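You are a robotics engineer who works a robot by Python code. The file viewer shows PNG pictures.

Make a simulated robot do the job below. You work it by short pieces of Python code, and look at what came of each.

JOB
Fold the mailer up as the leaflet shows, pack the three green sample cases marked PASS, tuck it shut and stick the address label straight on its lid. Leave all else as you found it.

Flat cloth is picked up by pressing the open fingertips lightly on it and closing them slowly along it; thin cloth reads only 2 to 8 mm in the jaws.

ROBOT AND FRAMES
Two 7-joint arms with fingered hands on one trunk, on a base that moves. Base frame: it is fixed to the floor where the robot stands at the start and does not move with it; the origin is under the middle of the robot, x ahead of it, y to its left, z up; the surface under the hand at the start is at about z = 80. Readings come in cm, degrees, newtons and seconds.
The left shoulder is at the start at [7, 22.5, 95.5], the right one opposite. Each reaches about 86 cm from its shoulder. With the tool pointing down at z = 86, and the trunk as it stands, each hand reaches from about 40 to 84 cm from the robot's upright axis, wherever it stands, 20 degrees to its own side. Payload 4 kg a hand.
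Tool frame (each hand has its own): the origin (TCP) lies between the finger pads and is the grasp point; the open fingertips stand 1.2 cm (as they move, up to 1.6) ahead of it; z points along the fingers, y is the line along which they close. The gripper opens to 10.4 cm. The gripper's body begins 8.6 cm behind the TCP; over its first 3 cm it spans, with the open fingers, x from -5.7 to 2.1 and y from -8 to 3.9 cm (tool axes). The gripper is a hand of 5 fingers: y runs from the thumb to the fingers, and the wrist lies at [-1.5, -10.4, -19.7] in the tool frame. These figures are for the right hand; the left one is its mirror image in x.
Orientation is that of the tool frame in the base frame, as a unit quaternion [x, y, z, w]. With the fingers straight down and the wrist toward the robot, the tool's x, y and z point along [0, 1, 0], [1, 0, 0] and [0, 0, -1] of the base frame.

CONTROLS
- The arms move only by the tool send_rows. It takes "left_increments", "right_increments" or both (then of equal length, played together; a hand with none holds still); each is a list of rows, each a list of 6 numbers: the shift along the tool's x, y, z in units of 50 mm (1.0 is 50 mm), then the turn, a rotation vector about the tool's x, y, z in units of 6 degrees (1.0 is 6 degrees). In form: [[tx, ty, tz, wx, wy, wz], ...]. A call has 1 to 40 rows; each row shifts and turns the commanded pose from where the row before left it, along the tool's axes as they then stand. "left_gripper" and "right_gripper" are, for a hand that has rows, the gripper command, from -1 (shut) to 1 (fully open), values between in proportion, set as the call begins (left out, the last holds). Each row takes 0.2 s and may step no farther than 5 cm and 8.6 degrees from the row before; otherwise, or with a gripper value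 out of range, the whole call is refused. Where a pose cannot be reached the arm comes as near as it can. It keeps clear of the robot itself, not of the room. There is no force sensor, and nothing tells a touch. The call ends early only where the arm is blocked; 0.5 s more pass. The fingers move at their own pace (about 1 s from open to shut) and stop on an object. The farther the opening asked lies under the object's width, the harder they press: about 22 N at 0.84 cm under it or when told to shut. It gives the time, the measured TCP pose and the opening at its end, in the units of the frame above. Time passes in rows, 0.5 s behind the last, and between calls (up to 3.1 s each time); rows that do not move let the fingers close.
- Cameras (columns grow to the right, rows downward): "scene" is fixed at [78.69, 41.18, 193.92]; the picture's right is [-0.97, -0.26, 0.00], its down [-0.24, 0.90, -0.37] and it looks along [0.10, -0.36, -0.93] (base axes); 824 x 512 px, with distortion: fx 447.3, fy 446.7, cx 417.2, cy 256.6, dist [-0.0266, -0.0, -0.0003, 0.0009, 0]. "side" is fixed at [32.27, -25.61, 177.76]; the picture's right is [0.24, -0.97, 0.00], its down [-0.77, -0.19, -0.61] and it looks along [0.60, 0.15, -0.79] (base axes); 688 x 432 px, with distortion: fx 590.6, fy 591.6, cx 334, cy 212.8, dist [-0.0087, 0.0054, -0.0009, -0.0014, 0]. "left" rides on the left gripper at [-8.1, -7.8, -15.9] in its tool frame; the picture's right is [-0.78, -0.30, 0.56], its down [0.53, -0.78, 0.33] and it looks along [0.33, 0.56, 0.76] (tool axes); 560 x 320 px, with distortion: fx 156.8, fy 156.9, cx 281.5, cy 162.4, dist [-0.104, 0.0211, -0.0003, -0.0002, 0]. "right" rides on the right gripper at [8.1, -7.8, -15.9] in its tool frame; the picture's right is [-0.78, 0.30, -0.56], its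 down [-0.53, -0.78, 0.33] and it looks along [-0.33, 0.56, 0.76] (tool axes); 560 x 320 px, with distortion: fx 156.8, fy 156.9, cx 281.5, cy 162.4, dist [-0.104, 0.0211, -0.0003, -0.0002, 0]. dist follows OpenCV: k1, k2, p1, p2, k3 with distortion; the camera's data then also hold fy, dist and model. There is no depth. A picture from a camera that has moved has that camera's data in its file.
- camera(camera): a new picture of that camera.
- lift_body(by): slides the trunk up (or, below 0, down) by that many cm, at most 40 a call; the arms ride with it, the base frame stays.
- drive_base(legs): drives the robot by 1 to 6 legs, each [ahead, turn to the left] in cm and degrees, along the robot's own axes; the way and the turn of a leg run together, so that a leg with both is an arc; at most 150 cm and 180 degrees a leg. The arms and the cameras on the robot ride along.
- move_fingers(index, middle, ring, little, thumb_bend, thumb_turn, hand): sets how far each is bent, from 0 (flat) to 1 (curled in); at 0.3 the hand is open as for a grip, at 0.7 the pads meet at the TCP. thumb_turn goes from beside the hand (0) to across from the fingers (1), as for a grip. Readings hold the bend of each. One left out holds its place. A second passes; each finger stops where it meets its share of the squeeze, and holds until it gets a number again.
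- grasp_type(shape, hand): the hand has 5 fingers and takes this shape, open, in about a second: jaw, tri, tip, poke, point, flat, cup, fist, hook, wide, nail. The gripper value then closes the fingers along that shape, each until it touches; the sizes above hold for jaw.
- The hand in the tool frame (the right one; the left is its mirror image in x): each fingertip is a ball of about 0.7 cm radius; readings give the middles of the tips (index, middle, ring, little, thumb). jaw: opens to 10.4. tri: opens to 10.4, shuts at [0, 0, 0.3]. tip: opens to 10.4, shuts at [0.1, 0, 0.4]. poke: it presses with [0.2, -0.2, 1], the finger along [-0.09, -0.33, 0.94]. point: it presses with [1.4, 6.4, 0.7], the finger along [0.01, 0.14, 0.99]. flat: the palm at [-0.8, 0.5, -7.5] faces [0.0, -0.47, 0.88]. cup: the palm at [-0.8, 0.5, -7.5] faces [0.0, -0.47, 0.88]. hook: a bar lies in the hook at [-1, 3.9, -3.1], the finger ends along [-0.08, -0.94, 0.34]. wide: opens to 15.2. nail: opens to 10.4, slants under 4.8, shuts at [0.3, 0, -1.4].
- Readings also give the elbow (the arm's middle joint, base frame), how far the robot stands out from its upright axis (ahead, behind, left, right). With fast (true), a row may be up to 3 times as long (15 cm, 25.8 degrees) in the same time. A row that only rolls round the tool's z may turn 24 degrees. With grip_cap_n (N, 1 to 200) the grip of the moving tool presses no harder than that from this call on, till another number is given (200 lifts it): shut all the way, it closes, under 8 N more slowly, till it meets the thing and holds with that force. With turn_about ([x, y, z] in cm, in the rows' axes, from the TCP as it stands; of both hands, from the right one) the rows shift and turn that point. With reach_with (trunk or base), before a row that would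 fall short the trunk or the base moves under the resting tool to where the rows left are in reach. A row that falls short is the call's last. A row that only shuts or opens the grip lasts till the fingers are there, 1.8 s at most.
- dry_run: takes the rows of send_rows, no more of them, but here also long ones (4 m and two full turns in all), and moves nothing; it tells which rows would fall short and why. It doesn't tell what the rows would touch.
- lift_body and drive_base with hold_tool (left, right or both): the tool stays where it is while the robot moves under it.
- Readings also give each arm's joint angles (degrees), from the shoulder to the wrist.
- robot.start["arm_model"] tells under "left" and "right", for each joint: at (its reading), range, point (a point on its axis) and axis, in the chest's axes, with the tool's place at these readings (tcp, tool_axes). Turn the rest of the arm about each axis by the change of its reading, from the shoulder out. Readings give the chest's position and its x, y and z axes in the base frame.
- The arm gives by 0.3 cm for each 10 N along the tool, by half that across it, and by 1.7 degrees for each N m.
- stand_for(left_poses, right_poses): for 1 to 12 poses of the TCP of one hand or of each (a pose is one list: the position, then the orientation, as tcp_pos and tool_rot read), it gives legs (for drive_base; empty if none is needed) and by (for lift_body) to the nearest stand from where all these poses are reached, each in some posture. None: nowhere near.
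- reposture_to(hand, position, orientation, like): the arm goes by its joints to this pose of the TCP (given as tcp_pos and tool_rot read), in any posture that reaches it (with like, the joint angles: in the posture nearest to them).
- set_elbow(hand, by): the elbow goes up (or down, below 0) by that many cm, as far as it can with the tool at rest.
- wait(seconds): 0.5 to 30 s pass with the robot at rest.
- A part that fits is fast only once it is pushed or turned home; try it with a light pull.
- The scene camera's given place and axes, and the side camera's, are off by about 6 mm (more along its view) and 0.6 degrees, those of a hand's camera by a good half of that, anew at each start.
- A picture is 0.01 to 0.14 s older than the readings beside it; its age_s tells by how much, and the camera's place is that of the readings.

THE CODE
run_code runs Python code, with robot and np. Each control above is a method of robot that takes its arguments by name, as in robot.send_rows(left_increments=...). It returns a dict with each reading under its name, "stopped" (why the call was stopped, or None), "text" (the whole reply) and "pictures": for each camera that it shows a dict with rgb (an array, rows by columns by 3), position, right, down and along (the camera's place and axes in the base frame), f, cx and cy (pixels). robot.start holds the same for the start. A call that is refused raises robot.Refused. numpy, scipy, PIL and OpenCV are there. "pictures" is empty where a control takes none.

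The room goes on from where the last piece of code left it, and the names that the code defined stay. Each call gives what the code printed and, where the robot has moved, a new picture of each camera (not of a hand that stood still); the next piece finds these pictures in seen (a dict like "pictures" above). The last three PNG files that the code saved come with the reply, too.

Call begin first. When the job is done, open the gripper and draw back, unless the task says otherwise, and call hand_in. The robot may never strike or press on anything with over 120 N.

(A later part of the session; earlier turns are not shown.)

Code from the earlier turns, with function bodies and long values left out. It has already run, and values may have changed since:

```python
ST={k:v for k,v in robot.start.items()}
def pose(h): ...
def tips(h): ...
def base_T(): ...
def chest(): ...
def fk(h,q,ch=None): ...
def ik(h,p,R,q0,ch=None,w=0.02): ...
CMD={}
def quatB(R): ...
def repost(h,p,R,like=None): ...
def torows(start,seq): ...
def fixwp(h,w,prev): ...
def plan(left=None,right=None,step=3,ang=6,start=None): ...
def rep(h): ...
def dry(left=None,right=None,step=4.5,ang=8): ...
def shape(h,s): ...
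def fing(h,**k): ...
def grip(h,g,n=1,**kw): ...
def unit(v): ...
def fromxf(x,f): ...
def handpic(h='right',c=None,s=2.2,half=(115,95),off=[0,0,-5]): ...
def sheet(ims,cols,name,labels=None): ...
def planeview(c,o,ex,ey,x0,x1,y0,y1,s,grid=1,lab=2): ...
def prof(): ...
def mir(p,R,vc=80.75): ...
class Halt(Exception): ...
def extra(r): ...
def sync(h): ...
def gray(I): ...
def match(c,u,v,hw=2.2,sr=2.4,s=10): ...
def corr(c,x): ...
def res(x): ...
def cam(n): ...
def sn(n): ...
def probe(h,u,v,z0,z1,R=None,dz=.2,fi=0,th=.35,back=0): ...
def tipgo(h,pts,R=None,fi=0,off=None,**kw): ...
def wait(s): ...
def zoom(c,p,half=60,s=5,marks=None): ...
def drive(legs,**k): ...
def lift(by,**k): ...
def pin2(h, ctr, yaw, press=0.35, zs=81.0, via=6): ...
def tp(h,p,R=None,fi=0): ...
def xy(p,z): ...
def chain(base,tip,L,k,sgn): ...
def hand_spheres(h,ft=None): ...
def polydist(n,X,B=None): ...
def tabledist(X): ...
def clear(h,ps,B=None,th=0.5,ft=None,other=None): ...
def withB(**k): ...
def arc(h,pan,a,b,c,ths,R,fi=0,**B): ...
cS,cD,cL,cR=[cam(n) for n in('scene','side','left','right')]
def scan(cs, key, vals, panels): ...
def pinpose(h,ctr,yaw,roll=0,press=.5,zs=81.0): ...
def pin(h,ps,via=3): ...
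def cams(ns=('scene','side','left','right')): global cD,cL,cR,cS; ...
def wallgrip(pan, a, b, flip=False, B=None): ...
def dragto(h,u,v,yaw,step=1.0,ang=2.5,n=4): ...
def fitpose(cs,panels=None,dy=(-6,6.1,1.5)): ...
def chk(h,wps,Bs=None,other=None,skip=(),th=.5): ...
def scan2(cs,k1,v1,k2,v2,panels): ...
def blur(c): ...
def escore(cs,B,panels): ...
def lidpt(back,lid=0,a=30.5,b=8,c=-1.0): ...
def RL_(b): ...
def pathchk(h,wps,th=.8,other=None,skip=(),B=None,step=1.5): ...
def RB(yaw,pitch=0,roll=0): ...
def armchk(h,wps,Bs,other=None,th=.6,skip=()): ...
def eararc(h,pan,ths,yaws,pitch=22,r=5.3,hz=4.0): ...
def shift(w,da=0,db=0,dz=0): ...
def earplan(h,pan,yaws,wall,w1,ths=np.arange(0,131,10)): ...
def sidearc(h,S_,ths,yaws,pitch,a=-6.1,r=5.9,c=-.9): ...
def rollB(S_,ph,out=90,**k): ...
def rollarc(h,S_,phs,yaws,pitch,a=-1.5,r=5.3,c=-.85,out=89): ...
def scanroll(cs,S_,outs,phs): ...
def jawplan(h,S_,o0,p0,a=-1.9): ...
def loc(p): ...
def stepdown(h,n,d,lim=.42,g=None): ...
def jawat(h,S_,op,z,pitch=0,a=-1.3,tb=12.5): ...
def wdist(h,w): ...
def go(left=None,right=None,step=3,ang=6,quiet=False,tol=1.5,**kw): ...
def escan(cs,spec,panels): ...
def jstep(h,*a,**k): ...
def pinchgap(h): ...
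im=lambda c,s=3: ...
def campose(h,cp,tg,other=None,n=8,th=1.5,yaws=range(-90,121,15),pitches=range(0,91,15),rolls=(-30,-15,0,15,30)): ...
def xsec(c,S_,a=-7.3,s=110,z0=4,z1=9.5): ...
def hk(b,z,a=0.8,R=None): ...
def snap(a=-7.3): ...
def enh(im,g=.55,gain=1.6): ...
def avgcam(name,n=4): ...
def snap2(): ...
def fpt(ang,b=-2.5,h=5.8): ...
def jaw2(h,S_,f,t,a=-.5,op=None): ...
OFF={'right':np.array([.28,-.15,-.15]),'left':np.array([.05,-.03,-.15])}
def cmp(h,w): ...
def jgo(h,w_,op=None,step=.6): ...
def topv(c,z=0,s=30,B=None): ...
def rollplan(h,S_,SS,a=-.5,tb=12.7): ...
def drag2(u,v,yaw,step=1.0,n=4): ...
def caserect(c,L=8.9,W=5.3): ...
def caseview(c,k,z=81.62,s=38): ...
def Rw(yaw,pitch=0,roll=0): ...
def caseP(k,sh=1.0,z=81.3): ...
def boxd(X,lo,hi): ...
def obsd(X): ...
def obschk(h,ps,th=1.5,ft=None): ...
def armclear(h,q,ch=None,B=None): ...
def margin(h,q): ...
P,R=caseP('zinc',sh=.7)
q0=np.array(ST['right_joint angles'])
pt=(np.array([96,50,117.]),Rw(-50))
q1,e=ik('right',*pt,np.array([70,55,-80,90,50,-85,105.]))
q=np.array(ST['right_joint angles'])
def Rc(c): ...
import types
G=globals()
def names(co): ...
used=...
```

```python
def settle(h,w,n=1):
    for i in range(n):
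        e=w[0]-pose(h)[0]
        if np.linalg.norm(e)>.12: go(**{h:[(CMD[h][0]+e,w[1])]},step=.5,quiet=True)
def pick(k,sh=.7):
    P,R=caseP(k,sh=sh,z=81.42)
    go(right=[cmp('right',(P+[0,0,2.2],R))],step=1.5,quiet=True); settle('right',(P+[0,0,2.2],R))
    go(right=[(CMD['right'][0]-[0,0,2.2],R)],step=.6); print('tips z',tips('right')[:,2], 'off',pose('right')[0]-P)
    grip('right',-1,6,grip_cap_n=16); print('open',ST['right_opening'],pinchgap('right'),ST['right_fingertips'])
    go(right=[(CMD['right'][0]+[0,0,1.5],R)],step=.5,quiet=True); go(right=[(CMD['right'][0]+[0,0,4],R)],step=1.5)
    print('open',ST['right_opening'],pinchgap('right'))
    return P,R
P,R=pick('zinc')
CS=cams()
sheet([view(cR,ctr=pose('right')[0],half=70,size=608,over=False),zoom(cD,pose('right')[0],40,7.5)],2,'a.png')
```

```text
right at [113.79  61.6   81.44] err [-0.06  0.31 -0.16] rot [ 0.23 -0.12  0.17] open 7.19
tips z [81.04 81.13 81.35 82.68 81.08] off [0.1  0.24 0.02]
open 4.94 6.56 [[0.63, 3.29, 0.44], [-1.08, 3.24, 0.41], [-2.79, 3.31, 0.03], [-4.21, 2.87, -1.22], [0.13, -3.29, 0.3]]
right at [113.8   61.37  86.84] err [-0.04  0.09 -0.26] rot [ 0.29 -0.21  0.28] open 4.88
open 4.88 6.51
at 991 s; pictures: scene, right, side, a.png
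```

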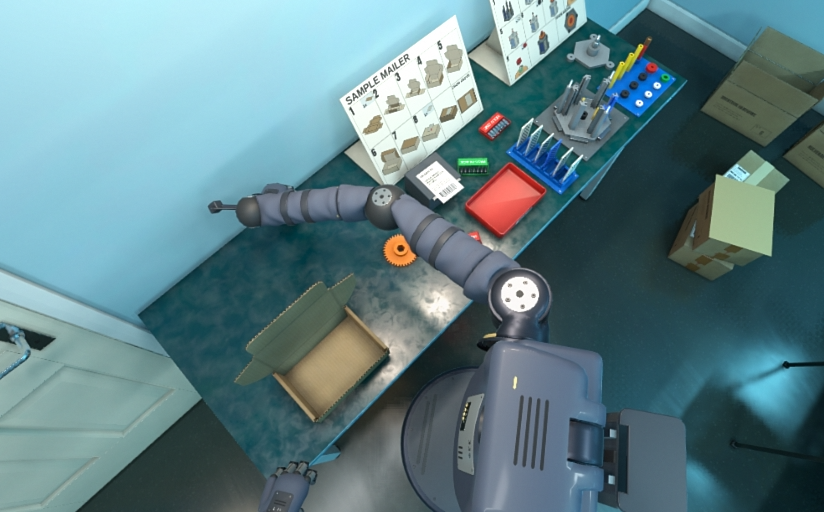

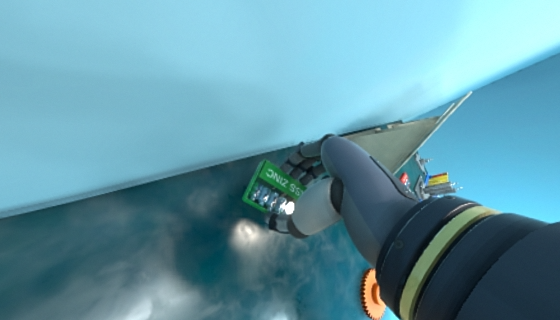

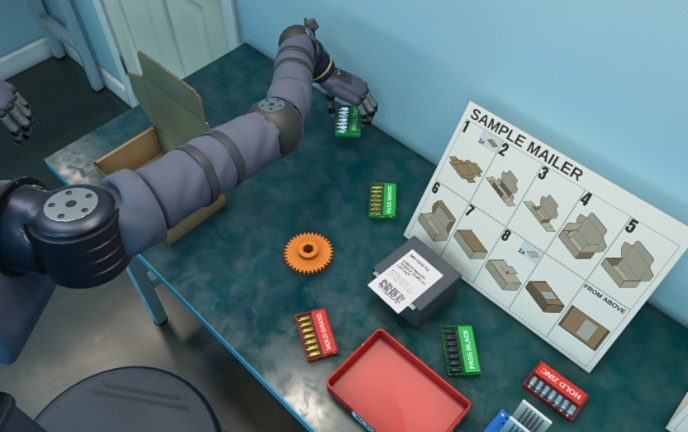

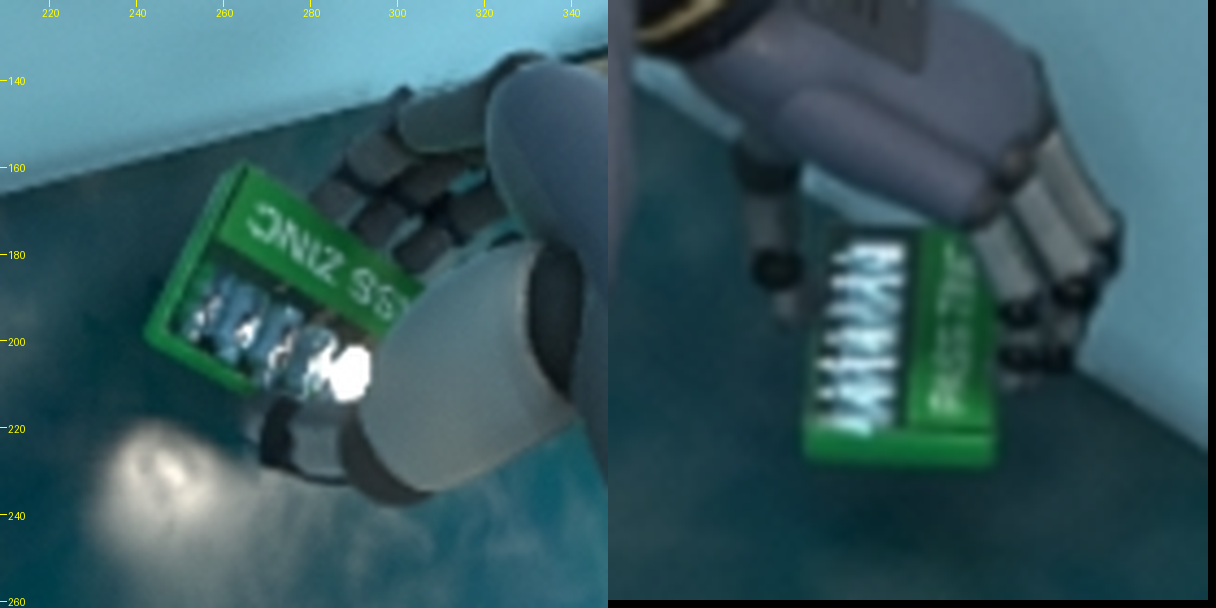

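```python
def putP(a,b,z,sh=.7,yaw=0):
    R=RB(yaw); return (bp('base',a,b,z)+R@np.array([sh,0,0]),R)
via=[(np.array([103,50,93.]),Rw(-50)),(np.array([90,45,93.]),Rw(-20)),(np.array([75,48,94.]),Rw(15))]
tgt=putP(.2,4.7,1.5)
print(clear('right',tgt,th=1.5))
pathchk('right',via+[(tgt[0]+[-1,-8,11],tgt[1]),(tgt[0]+[0,0,10],tgt[1]),tgt],th=2.5,skip=('base','table'))
go(right=via[:2])
q=np.array(ST['right_joint angles']); print(q,armclear('right',q))
_=dry(right=via[2:]+[(tgt[0]+[-1,-8,11],tgt[1]),(tgt[0]+[0,0,10],tgt[1]),tgt])
```

```text
{('thumb3', 'base'): 0.3, ('middle3', 'base'): 0.3, ('ring3', 'base'): 0.7, ('index3', 'base'): 0.3, ('middle2', 'back'): 1.2, ('middle1', 'back'): 1.2, ('thumb3', 'table'): 0.7, ('middle3', 'table'): 0.6, ('ring3', 'table'): 1.0, ('index3', 'table'): 0.6}
right 65 {('middle2', 'dustR'): (1.4, 41), ('middle1', 'dustR'): (1.4, 41), ('middle3', 'dustR'): (2.1, 41), ('ring2', 'dustR'): (2.1, 42), ('ring1', 'dustR'): (2.1, 42), ('middle2', 'lid'): (1.3, 60), ('middle1', 'lid'): (1.3, 60), ('ring2', 'lid'): (2.0, 62), ('middle3', 'lid'): (2.1, 59), ('ring1', 'lid'): (2.0, 62), ('ring3', 'lid'): (2.4, 61), ('middle2', 'back'): (1.2, 63), ('middle3', 'back'): (1.9, 64), ('ring3', 'back'): (2.3, 63), ('ring2', 'back'): (1.9, 64), ('middle1', 'back'): (1.2, 63), ('ring1', 'back'): (1.9, 64), ('thumb1', 'front'): (2.3, 64), ('index2', 'back'): (2.5, 64), ('index1', 'back'): (2.5, 64)}
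right at [89.9  45.14 92.81] err [-0.1   0.14 -0.19] rot [-0.01  0.16  0.35] open 4.87
[ 79.6  95.9 -92.3 131.1  45.1 -81.7  95.8] ('dustR', 14.6, array([ 67.,  19., 118.]))
right hand would fall short: row 3, 4, 5 (row 3: joint 4 at its end (1 is at the shoulder); short by 2.6 cm and 6.0 degrees; another posture of the arm reaches the last pose; with reach_with the robot looks for a place from which the rows are in reach)
right fingertips at the last pose, as now bent (base frame): [[108.5, 34.4, 81.3], [107.7, 33.0, 81.3], [107.0, 31.5, 81.6], [105.8, 30.4, 82.9], [102.3, 37.0, 81.4]]
at 994 s; pictures: scene, right, side
```

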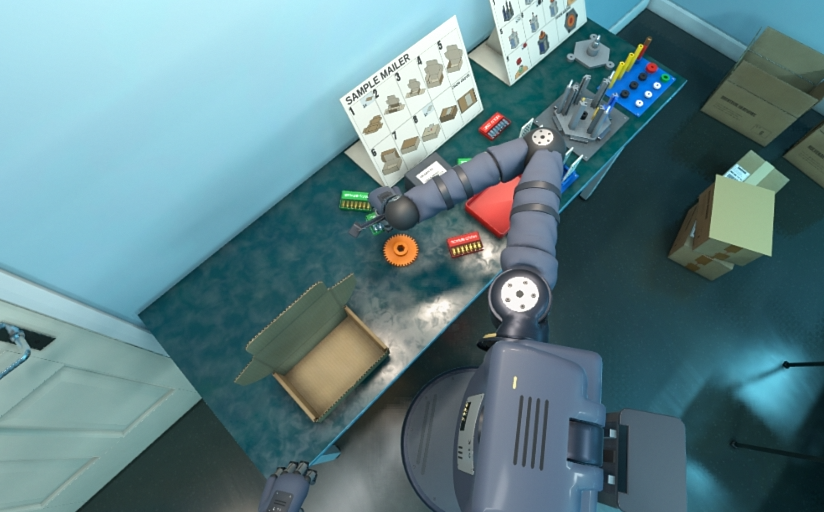

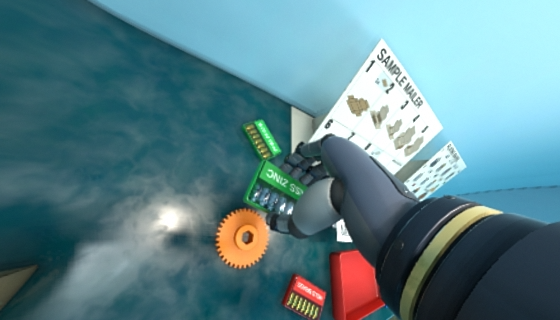

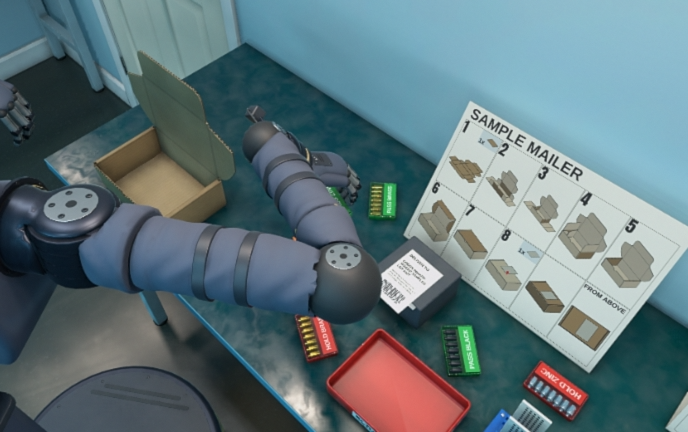

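```python
import inspect
CS=cams()
from PIL import Image
Image.fromarray(cS['rgb']).resize((1648,1024),Image.LANCZOS).save('a.png')
Image.fromarray(cD['rgb']).resize((1376,864),Image.LANCZOS).save('b.png')
sheet([Image.fromarray(cL['rgb']).resize((980,560),Image.LANCZOS),Image.fromarray(cR['rgb']).resize((980,560),Image.LANCZOS)],2,'c.png')
print(base_T(),chest()[0],pose('right'),ST['right_opening'],OFF)
```

```text
(np.float64(31.541864343124757), np.float64(62.2278883922628), 34.099999999999994) [ 31.59  62.23 118.08] (array([89.9 , 45.14, 92.81]), array([[ 0.34,  0.94, -0.  ],
       [ 0.94, -0.34, -0.  ],
       [-0.  , -0.  , -1.  ]])) 4.87 {'right': array([ 0.2, -0.1,  0. ]), 'left': array([0., 0., 0.])}
at 994 s; pictures: a.png, b.png, c.png
```

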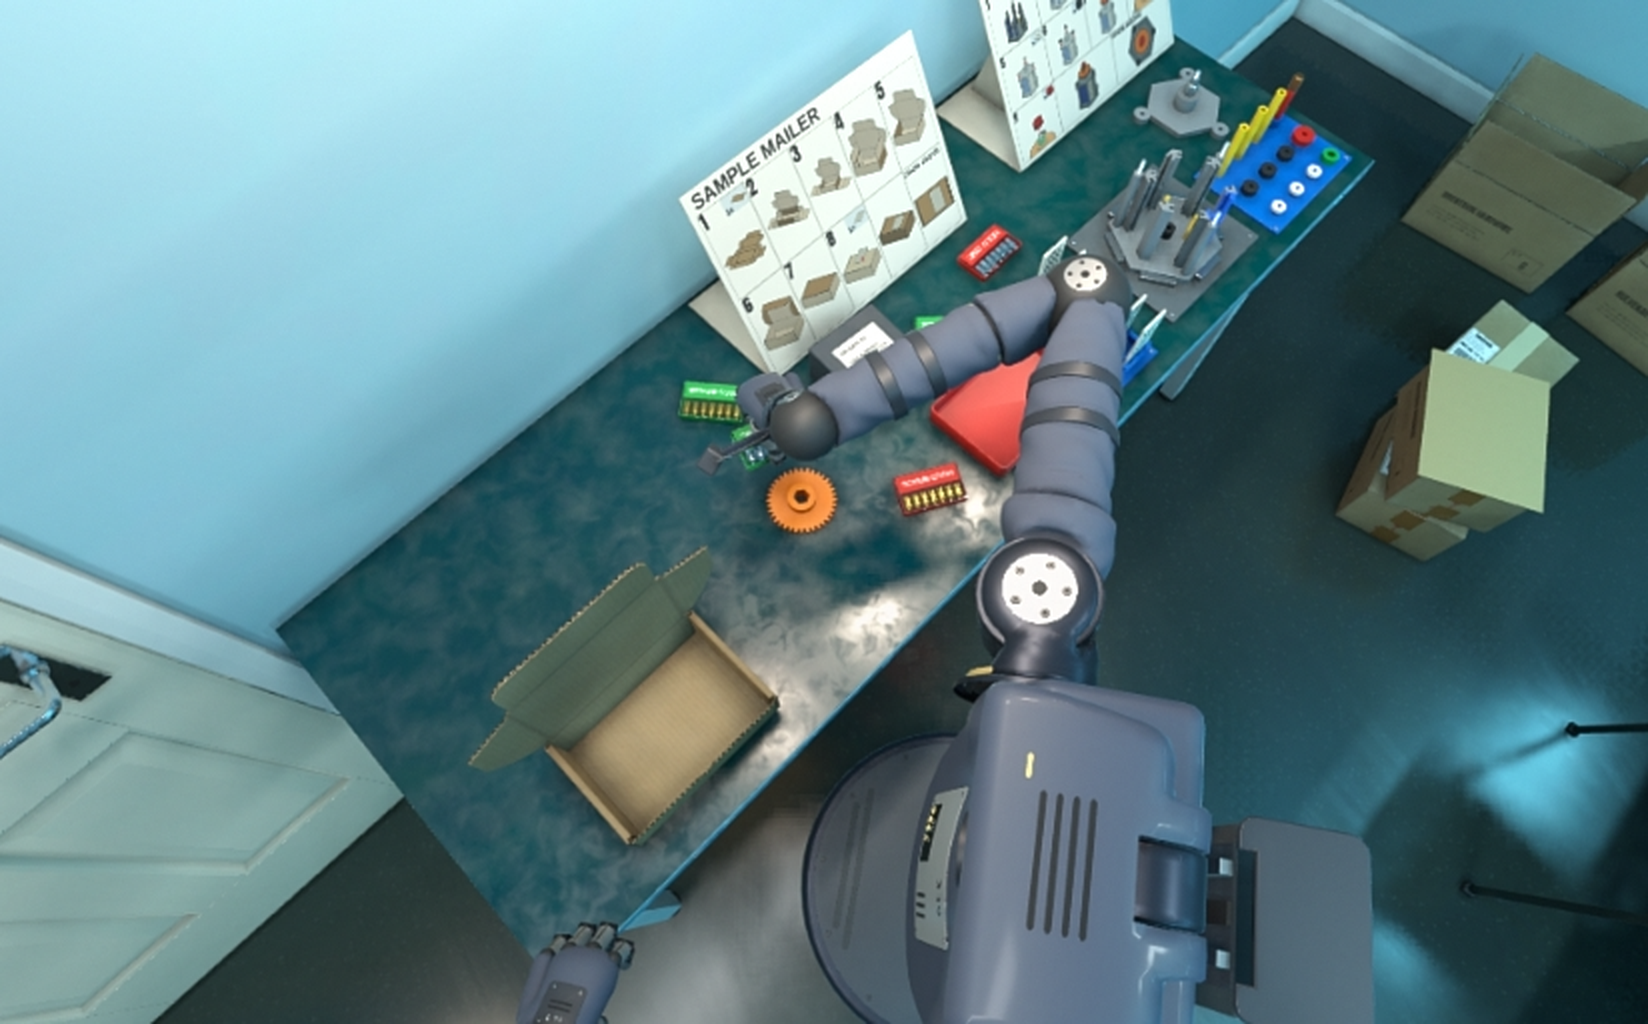

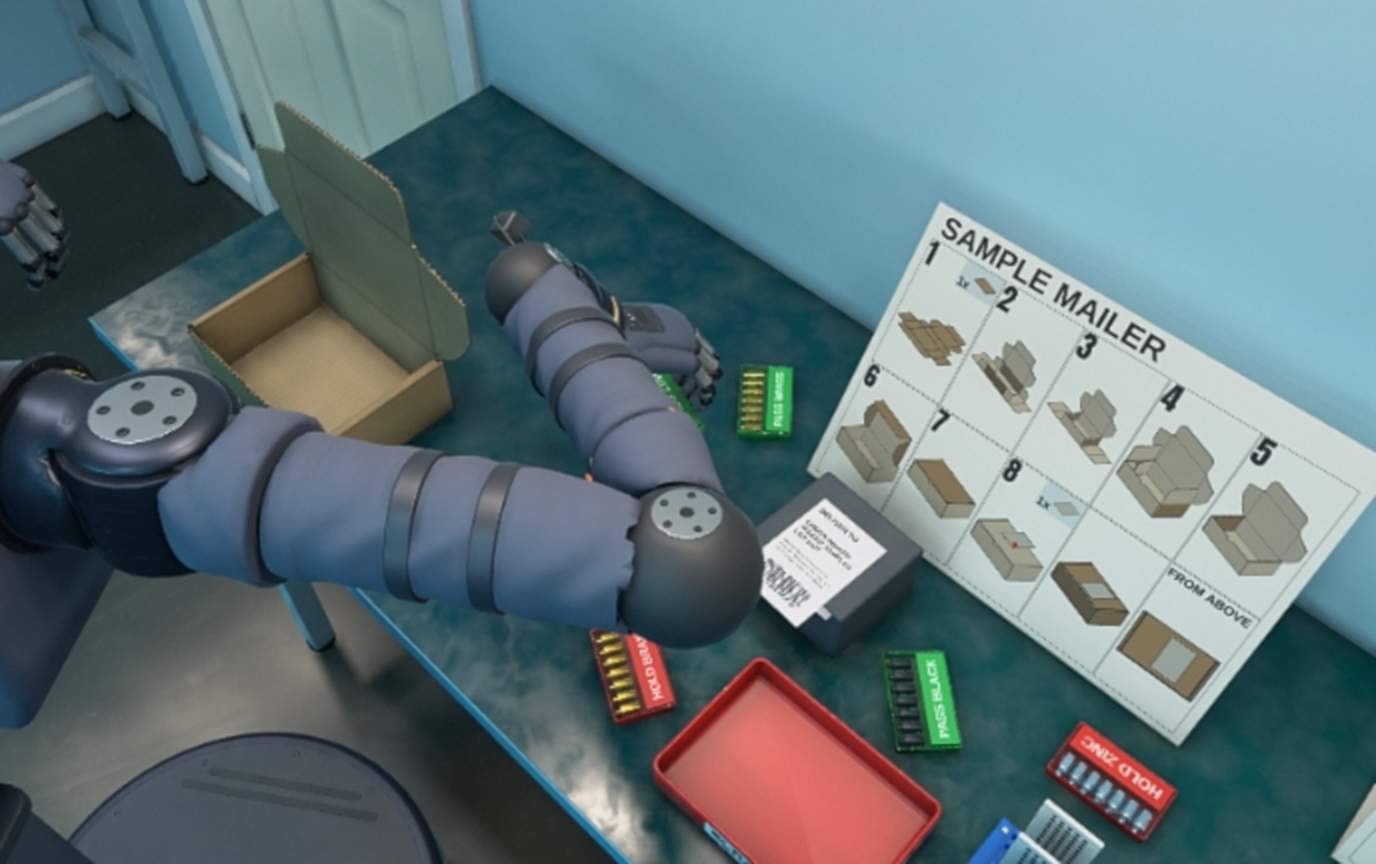

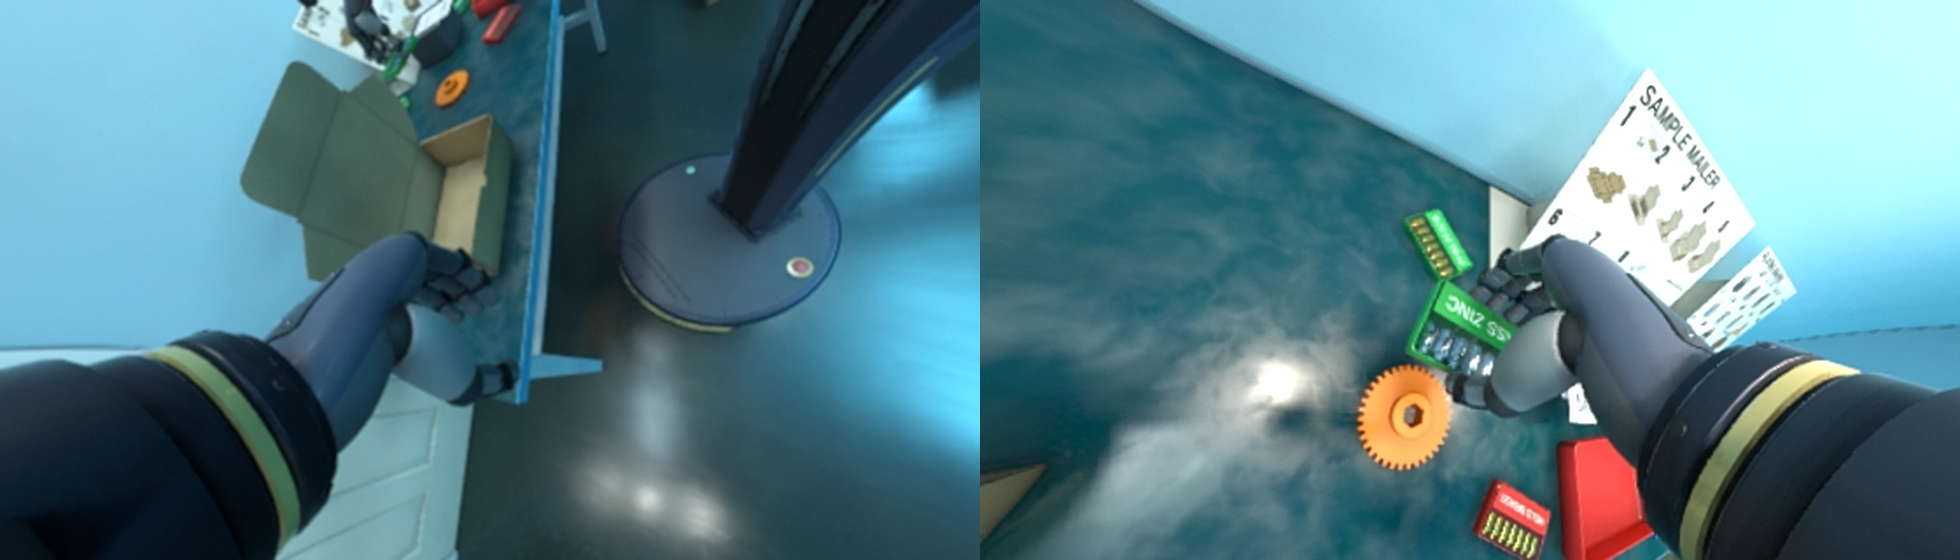

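```python
def pathq(h,wps,q0=None,ch=None,step=3):
    seq=plan(**{h:wps},step=step,ang=8)[h]; q=np.array(ST[h+'_joint angles'] if q0 is None else q0,float); out=[]
    for s in seq:
        q,e=ik(h,s[0],s[1],q,ch); out.append((round(wdist(h,s)),round(e,1),margin(h,q),armclear(h,q,ch)[:2]))
    return out
tgt=putP(0,4.7,14)
W=[(np.array([84,45,97.]),Rw(50)),(np.array([75,50,99.]),Rw(90)),(np.array([73,60,99.]),Rw(90)),(np.array([72.5,70,99.]),Rw(70)),(np.array([72.5,78,97.]),Rw(35)),tgt]
print([round(wdist('right',w)) for w in W])
pathchk('right',W,th=3,other=pose('left'))
dry(right=W)
for o in pathq('right',W)[::2]: print(o)
```

```text
[31, 28, 25, 24, 28, 37]
right 50 {('little1', 'tuck'): (2.9, 33), ('palm', 'tuck'): (2.9, 34), ('little2', 'tuck'): (3.0, 37), ('ring2', 'lid'): (2.3, 46), ('ring1', 'lid'): (2.3, 46), ('ring2', 'tuck'): (2.7, 41), ('ring1', 'tuck'): (2.7, 41), ('middle2', 'lid'): (1.7, 49), ('ring3', 'lid'): (2.7, 44), ('middle1', 'lid'): (1.7, 49), ('middle2', 'tuck'): (3.0, 44), ('middle1', 'tuck'): (2.9, 44), ('middle3', 'lid'): (2.5, 48), ('index2', 'lid'): (3.0, 49), ('index1', 'lid'): (3.0, 49)}
every row is in reach
right fingertips at the last pose, as now bent (base frame): [[108.3, 34.6, 93.7], [107.5, 33.1, 93.7], [106.8, 31.6, 94.0], [105.6, 30.6, 95.3], [102.2, 37.1, 93.8]]
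(29, np.float64(0.0), (4, 11), ('dustR', 16.3))
(28, np.float64(0.0), (4, 9), ('dustR', 19.2))
(28, np.float64(0.0), (4, 9), ('dustR', 21.9))
(29, np.float64(0.0), (4, 11), ('dustR', 24.2))
(31, np.float64(0.0), (4, 14), ('label', 24.5))
(30, np.float64(0.0), (4, 12), ('label', 25.6))
(28, np.float64(0.0), (4, 9), ('rack', 25.2))
(27, np.float64(0.0), (4, 6), ('dustR', 23.2))
(25, np.float64(0.0), (4, 3), ('tuck', 20.1))
(24, np.float64(0.0), (4, 0), ('tuck', 16.6))
(23, np.float64(0.2), (4, 0), ('tuck', 13.8))
(24, np.float64(0.0), (4, 0), ('tuck', 12.8))
(25, np.float64(0.0), (4, 2), ('tuck', 12.1))
(28, np.float64(0.0), (4, 8), ('tuck', 10.8))
(31, np.float64(0.0), (4, 14), ('tuck', 10.0))
(35, np.float64(0.0), (4, 22), ('tuck', 9.6))
at 994 s; pictures: scene, side
```

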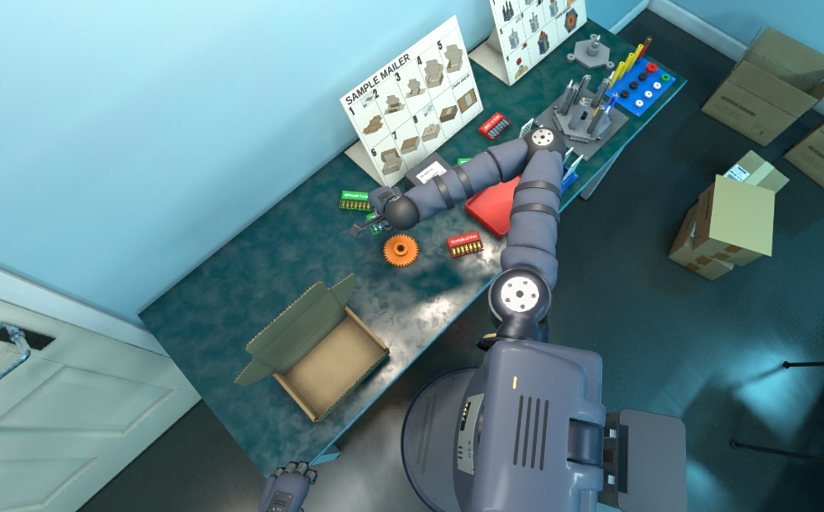

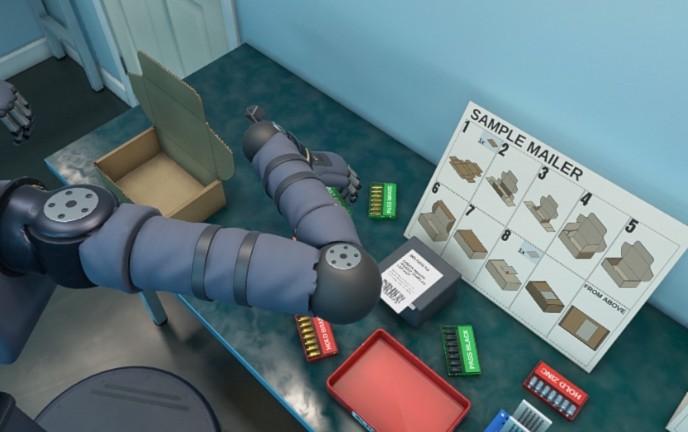

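```python
r=lift(10,hold_tool='right'); rep('right'); print(pose('left')[0])
CMD['right']=(pose('right')[0],Rw(-20))
W=[(np.array([84,45,95.]),Rw(50)),(np.array([74,50,95.]),Rw(80)),(np.array([72,60,95.]),Rw(80)),(np.array([72,70,95.]),Rw(50)),(np.array([72.5,78,95.]),Rw(15)),putP(-.5,4.7,14)]
print([round(wdist('right',w)) for w in W])
pathchk('right',W,th=3,other=pose('left'))
dry(right=W)
for o in pathq('right',W)[::2]: print(o)
```

```text
chest [ 31.51  62.1  127.8 ] []
right at [89.92 45.13 92.57] err [0. 0. 0.] rot [0. 0. 0.] open 4.84
[ 55.27  98.77 106.43]
[33, 28, 25, 25, 32, 39]
right 47 {('ring2', 'lid'): (2.7, 40), ('ring1', 'lid'): (2.7, 40), ('middle2', 'lid'): (2.2, 45), ('middle1', 'lid'): (2.2, 45), ('cam', 'hand'): (1.8, 46), ('middle3', 'lid'): (2.9, 46)}
every row is in reach
right fingertips at the last pose, as now bent (base frame): [[107.8, 34.7, 94.1], [106.9, 33.2, 94.1], [106.1, 31.8, 94.4], [105.1, 30.7, 95.7], [101.8, 37.3, 94.3]]
(33, np.float64(0.0), (4, 18), ('dustR', 15.8))
(32, np.float64(0.0), (4, 16), ('dustR', 18.6))
(32, np.float64(0.0), (4, 16), ('dustR', 21.1))
(32, np.float64(0.0), (4, 17), ('label', 22.7))
(33, np.float64(0.0), (4, 19), ('label', 22.6))
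(31, np.float64(0.0), (4, 14), ('label', 23.4))
(28, np.float64(0.0), (4, 9), ('dustR', 23.2))
(26, np.float64(0.0), (4, 5), ('dustR', 19.8))
(25, np.float64(0.0), (4, 4), ('dustR', 17.2))
(24, np.float64(0.0), (4, 1), ('tuck', 15.0))
(25, np.float64(0.0), (4, 3), ('tuck', 13.5))
(27, np.float64(0.0), (4, 7), ('tuck', 12.7))
(30, np.float64(0.0), (4, 13), ('tuck', 10.3))
(36, np.float64(0.0), (6, 18), ('tuck', 8.8))
at 996 s; pictures: scene, left, side
```

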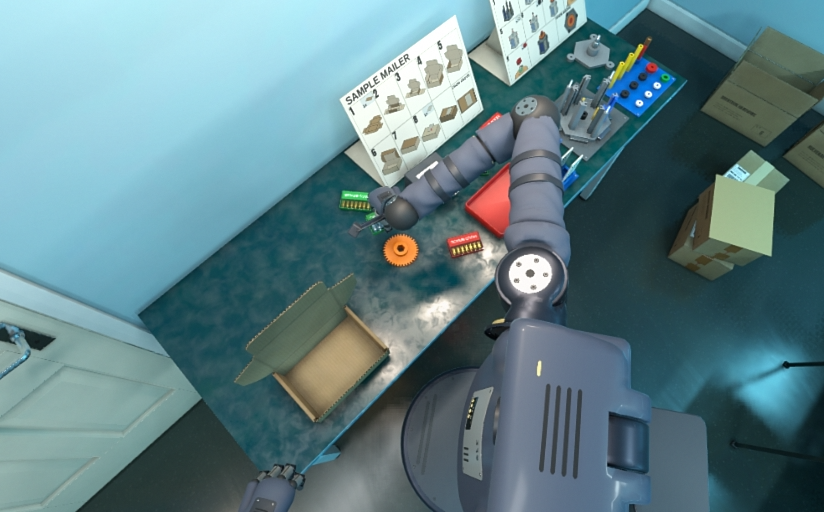

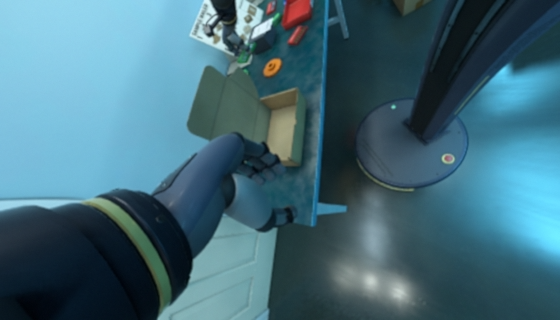

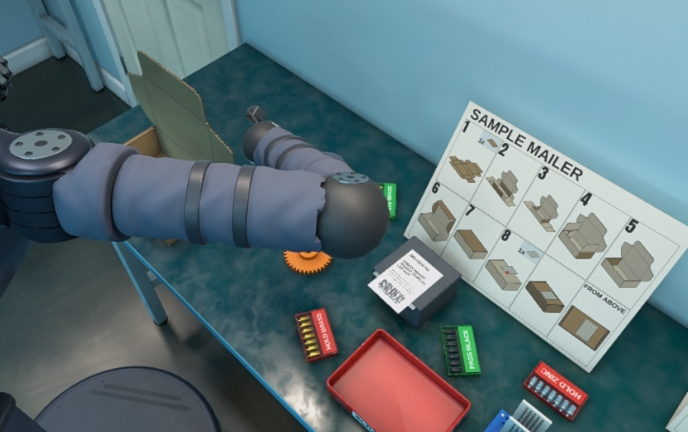

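```python
go(left=[(CMD['left'][0]+[-1,8,0],CMD['left'][1])])
W=[(np.array([84,45,95.]),Rw(50)),(np.array([75,50,95.]),Rw(85)),(np.array([73,60,95.]),Rw(85)),(np.array([72.5,70,95.]),Rw(55)),(np.array([72.5,78,95.]),Rw(15)),putP(-.5,4.7,12)]
pathchk('right',W,th=2.5,other=pose('left'))
go(right=W,step=2.5,ang=6)
print(ST['right_joint angles'],pinchgap('right'))
CS=cams()
sheet([Image.fromarray(cL['rgb']).resize((980,560),Image.LANCZOS),Image.fromarray(cR['rgb']).resize((980,560),Image.LANCZOS)],2,'c.png')
```

```text
left at [ 54.28 106.86 106.43] err [0.01 0.09 0.  ] rot [-0.13  0.21 -0.22] open 4.17
right 47 {('middle2', 'lid'): (2.1, 46), ('middle1', 'lid'): (2.1, 46)}
right at [72.64 83.27 92.54] err [-0.23 -0.07  0.24] rot [0.  0.  0.2] open 4.8
[46.8, 18.4, -74.3, 110.7, 14.1, -115.3, 102.8] 6.4
at 1005 s; pictures: scene, right, left, side, c.png
```

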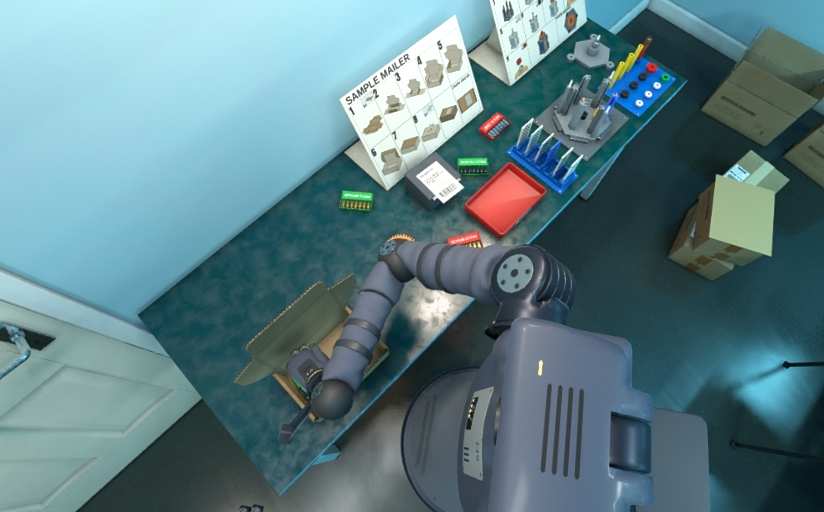

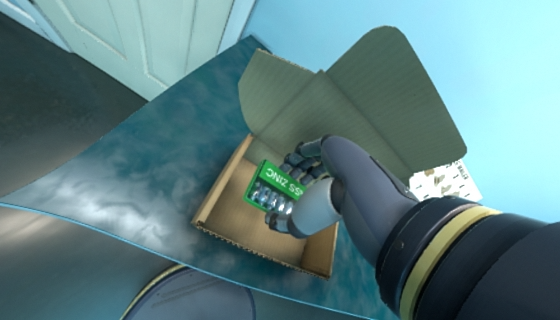

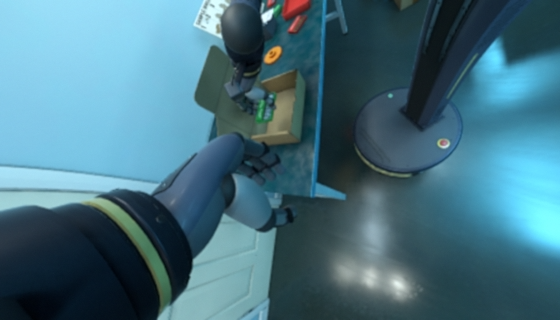

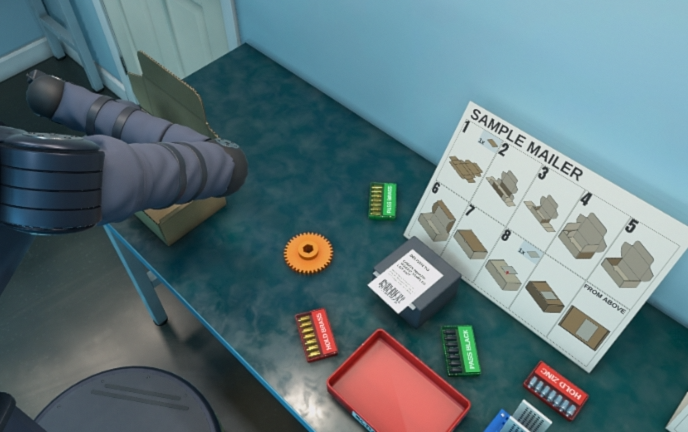

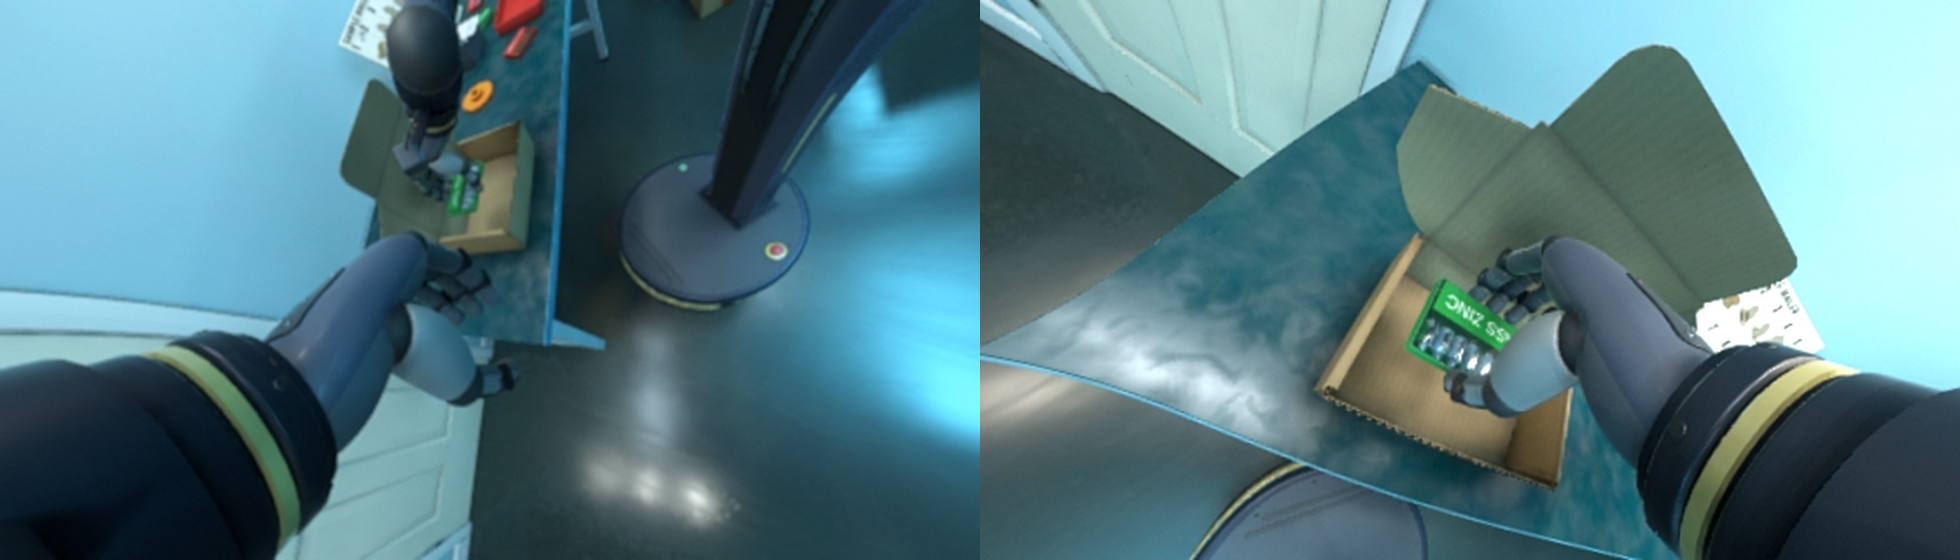

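```python
w=putP(-.3,4.7,1.5)
print(clear('right',w,th=3))
q,e=ik('right',w[0],w[1],np.array(ST['right_joint angles'])); print(q.round(),e,margin('right',q),armclear('right',q))
go(right=[putP(-.3,4.7,8)],step=1.5,quiet=True)
go(right=[putP(-.3,4.7,3.5)],step=1); print(loc(pose('right')[0]))
CS=cams(('left','right'))
sheet([zoom(cL,bp('base',0,3,3),70,7) if False else Image.fromarray(cL['rgb']).crop((200,60,340,160)).resize((980,700),Image.LANCZOS),Image.fromarray(cR['rgb']).crop((150,90,430,290)).resize((980,700),Image.LANCZOS)],2,'c.png')
```

```text
{('thumb3', 'base'): 0.4, ('index2', 'base'): 2.0, ('middle2', 'base'): 1.6, ('ring2', 'base'): 2.3, ('ring3', 'base'): 0.7, ('little3', 'base'): 1.9, ('middle3', 'base'): 0.3, ('thumb2', 'base'): 2.5, ('index3', 'base'): 0.3, ('thumb3', 'front'): 2.1, ('thumb1', 'front'): 1.7, ('thumb2', 'front'): 2.0, ('index2', 'back'): 3.0, ('middle2', 'back'): 1.7, ('ring2', 'back'): 2.4, ('ring3', 'back'): 2.8, ('middle3', 'back'): 2.4, ('ring1', 'back'): 2.4, ('index1', 'back'): 3.0, ('middle1', 'back'): 1.7, ('middle2', 'lid'): 2.4, ('ring1', 'lid'): 2.7, ('ring2', 'lid'): 2.7, ('middle1', 'lid'): 2.3, ('thumb3', 'table'): 0.7, ('index2', 'table'): 2.3, ('middle2', 'table'): 2.0, ('ring2', 'table'): 2.6, ('ring3', 'table'): 1.1, ('little3', 'table'): 2.3, ('middle3', 'table'): 0.6, ('thumb2', 'table'): 2.9, ('index3', 'table'): 0.6}
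[ 11.   2. -42.  97. -27. -94.  71.] 0.001570727162872149 (6, 21) ('front', 7.4, array([56., 52., 96.]))
right at [72.93 83.19 83.98] err [-0.14 -0.14  0.18] rot [-0.1   0.06  0.14] open 4.81
[-0.44  5.26  3.68]
at 1008 s; pictures: scene, right, side, c.png
```

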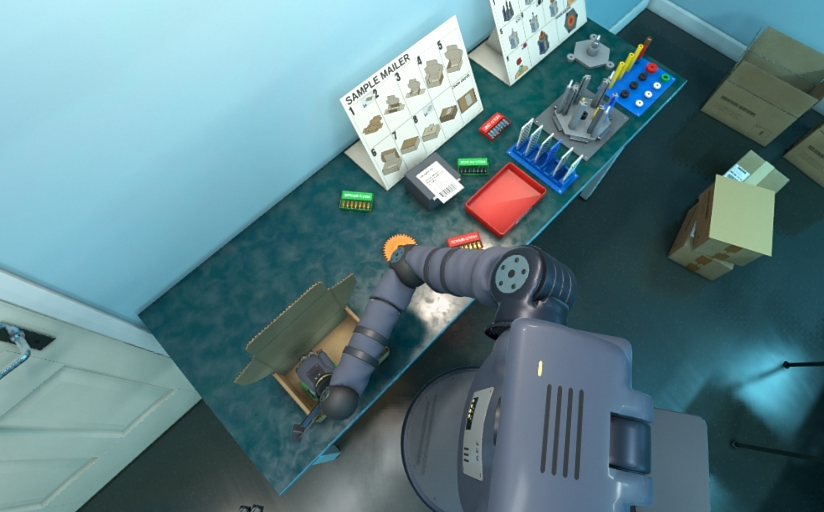

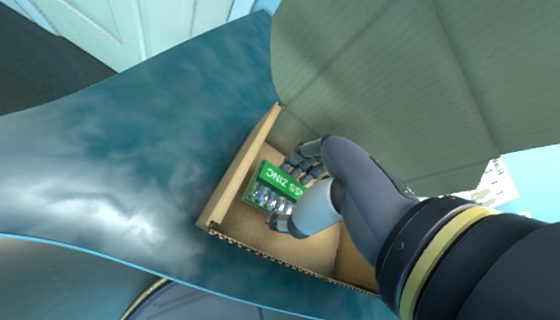

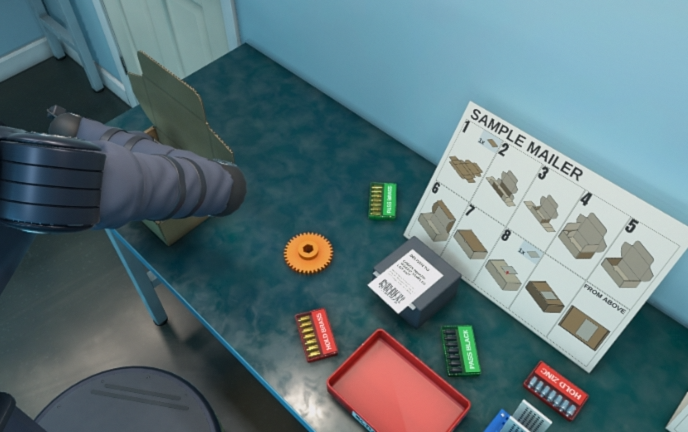

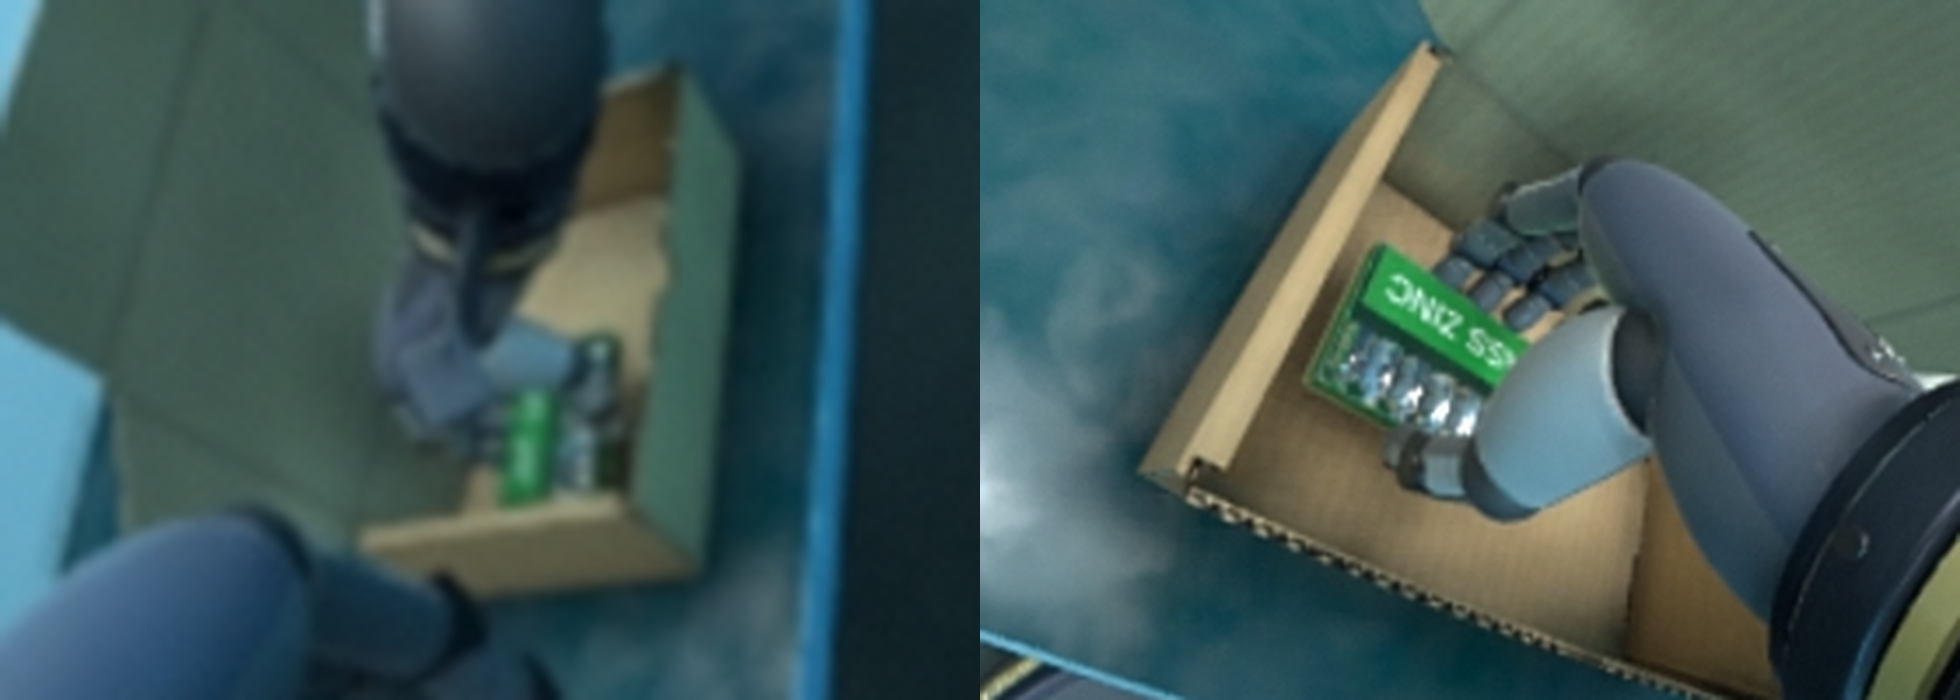

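```python
w=putP(-.2,4.6,1.42)
e=pose('right')[0]-CMD['right'][0]
go(right=[(w[0]-e+[0,0,.4],w[1])],step=.5); print(loc(pose('right')[0]))
go(right=[(CMD['right'][0]-[0,0,.4],w[1])],step=.2); print(loc(pose('right')[0]),ST['right_opening'])
grip('right',6.2/5.2-1,4); print(ST['right_opening'],pinchgap('right'),loc(pose('right')[0]))
CS=cams(('right',))
sheet([Image.fromarray(cR['rgb']).crop((150,90,430,290)).resize((980,700),Image.LANCZOS)],1,'c.png')
```

```text
right at [73.23 83.42 82.11] err [-0.08  0.04  0.17] rot [-0.1   0.06  0.14] open 4.82
[-0.14  5.49  1.81]
right at [73.23 83.39 81.82] err [-0.09  0.01  0.28] rot [-0.16 -0.04  0.14] open 4.82
[-0.14  5.45  1.52] 4.82
6.3 7.85 [-0.14  5.49  1.49]
at 1011 s; pictures: scene, right, side, c.png
```

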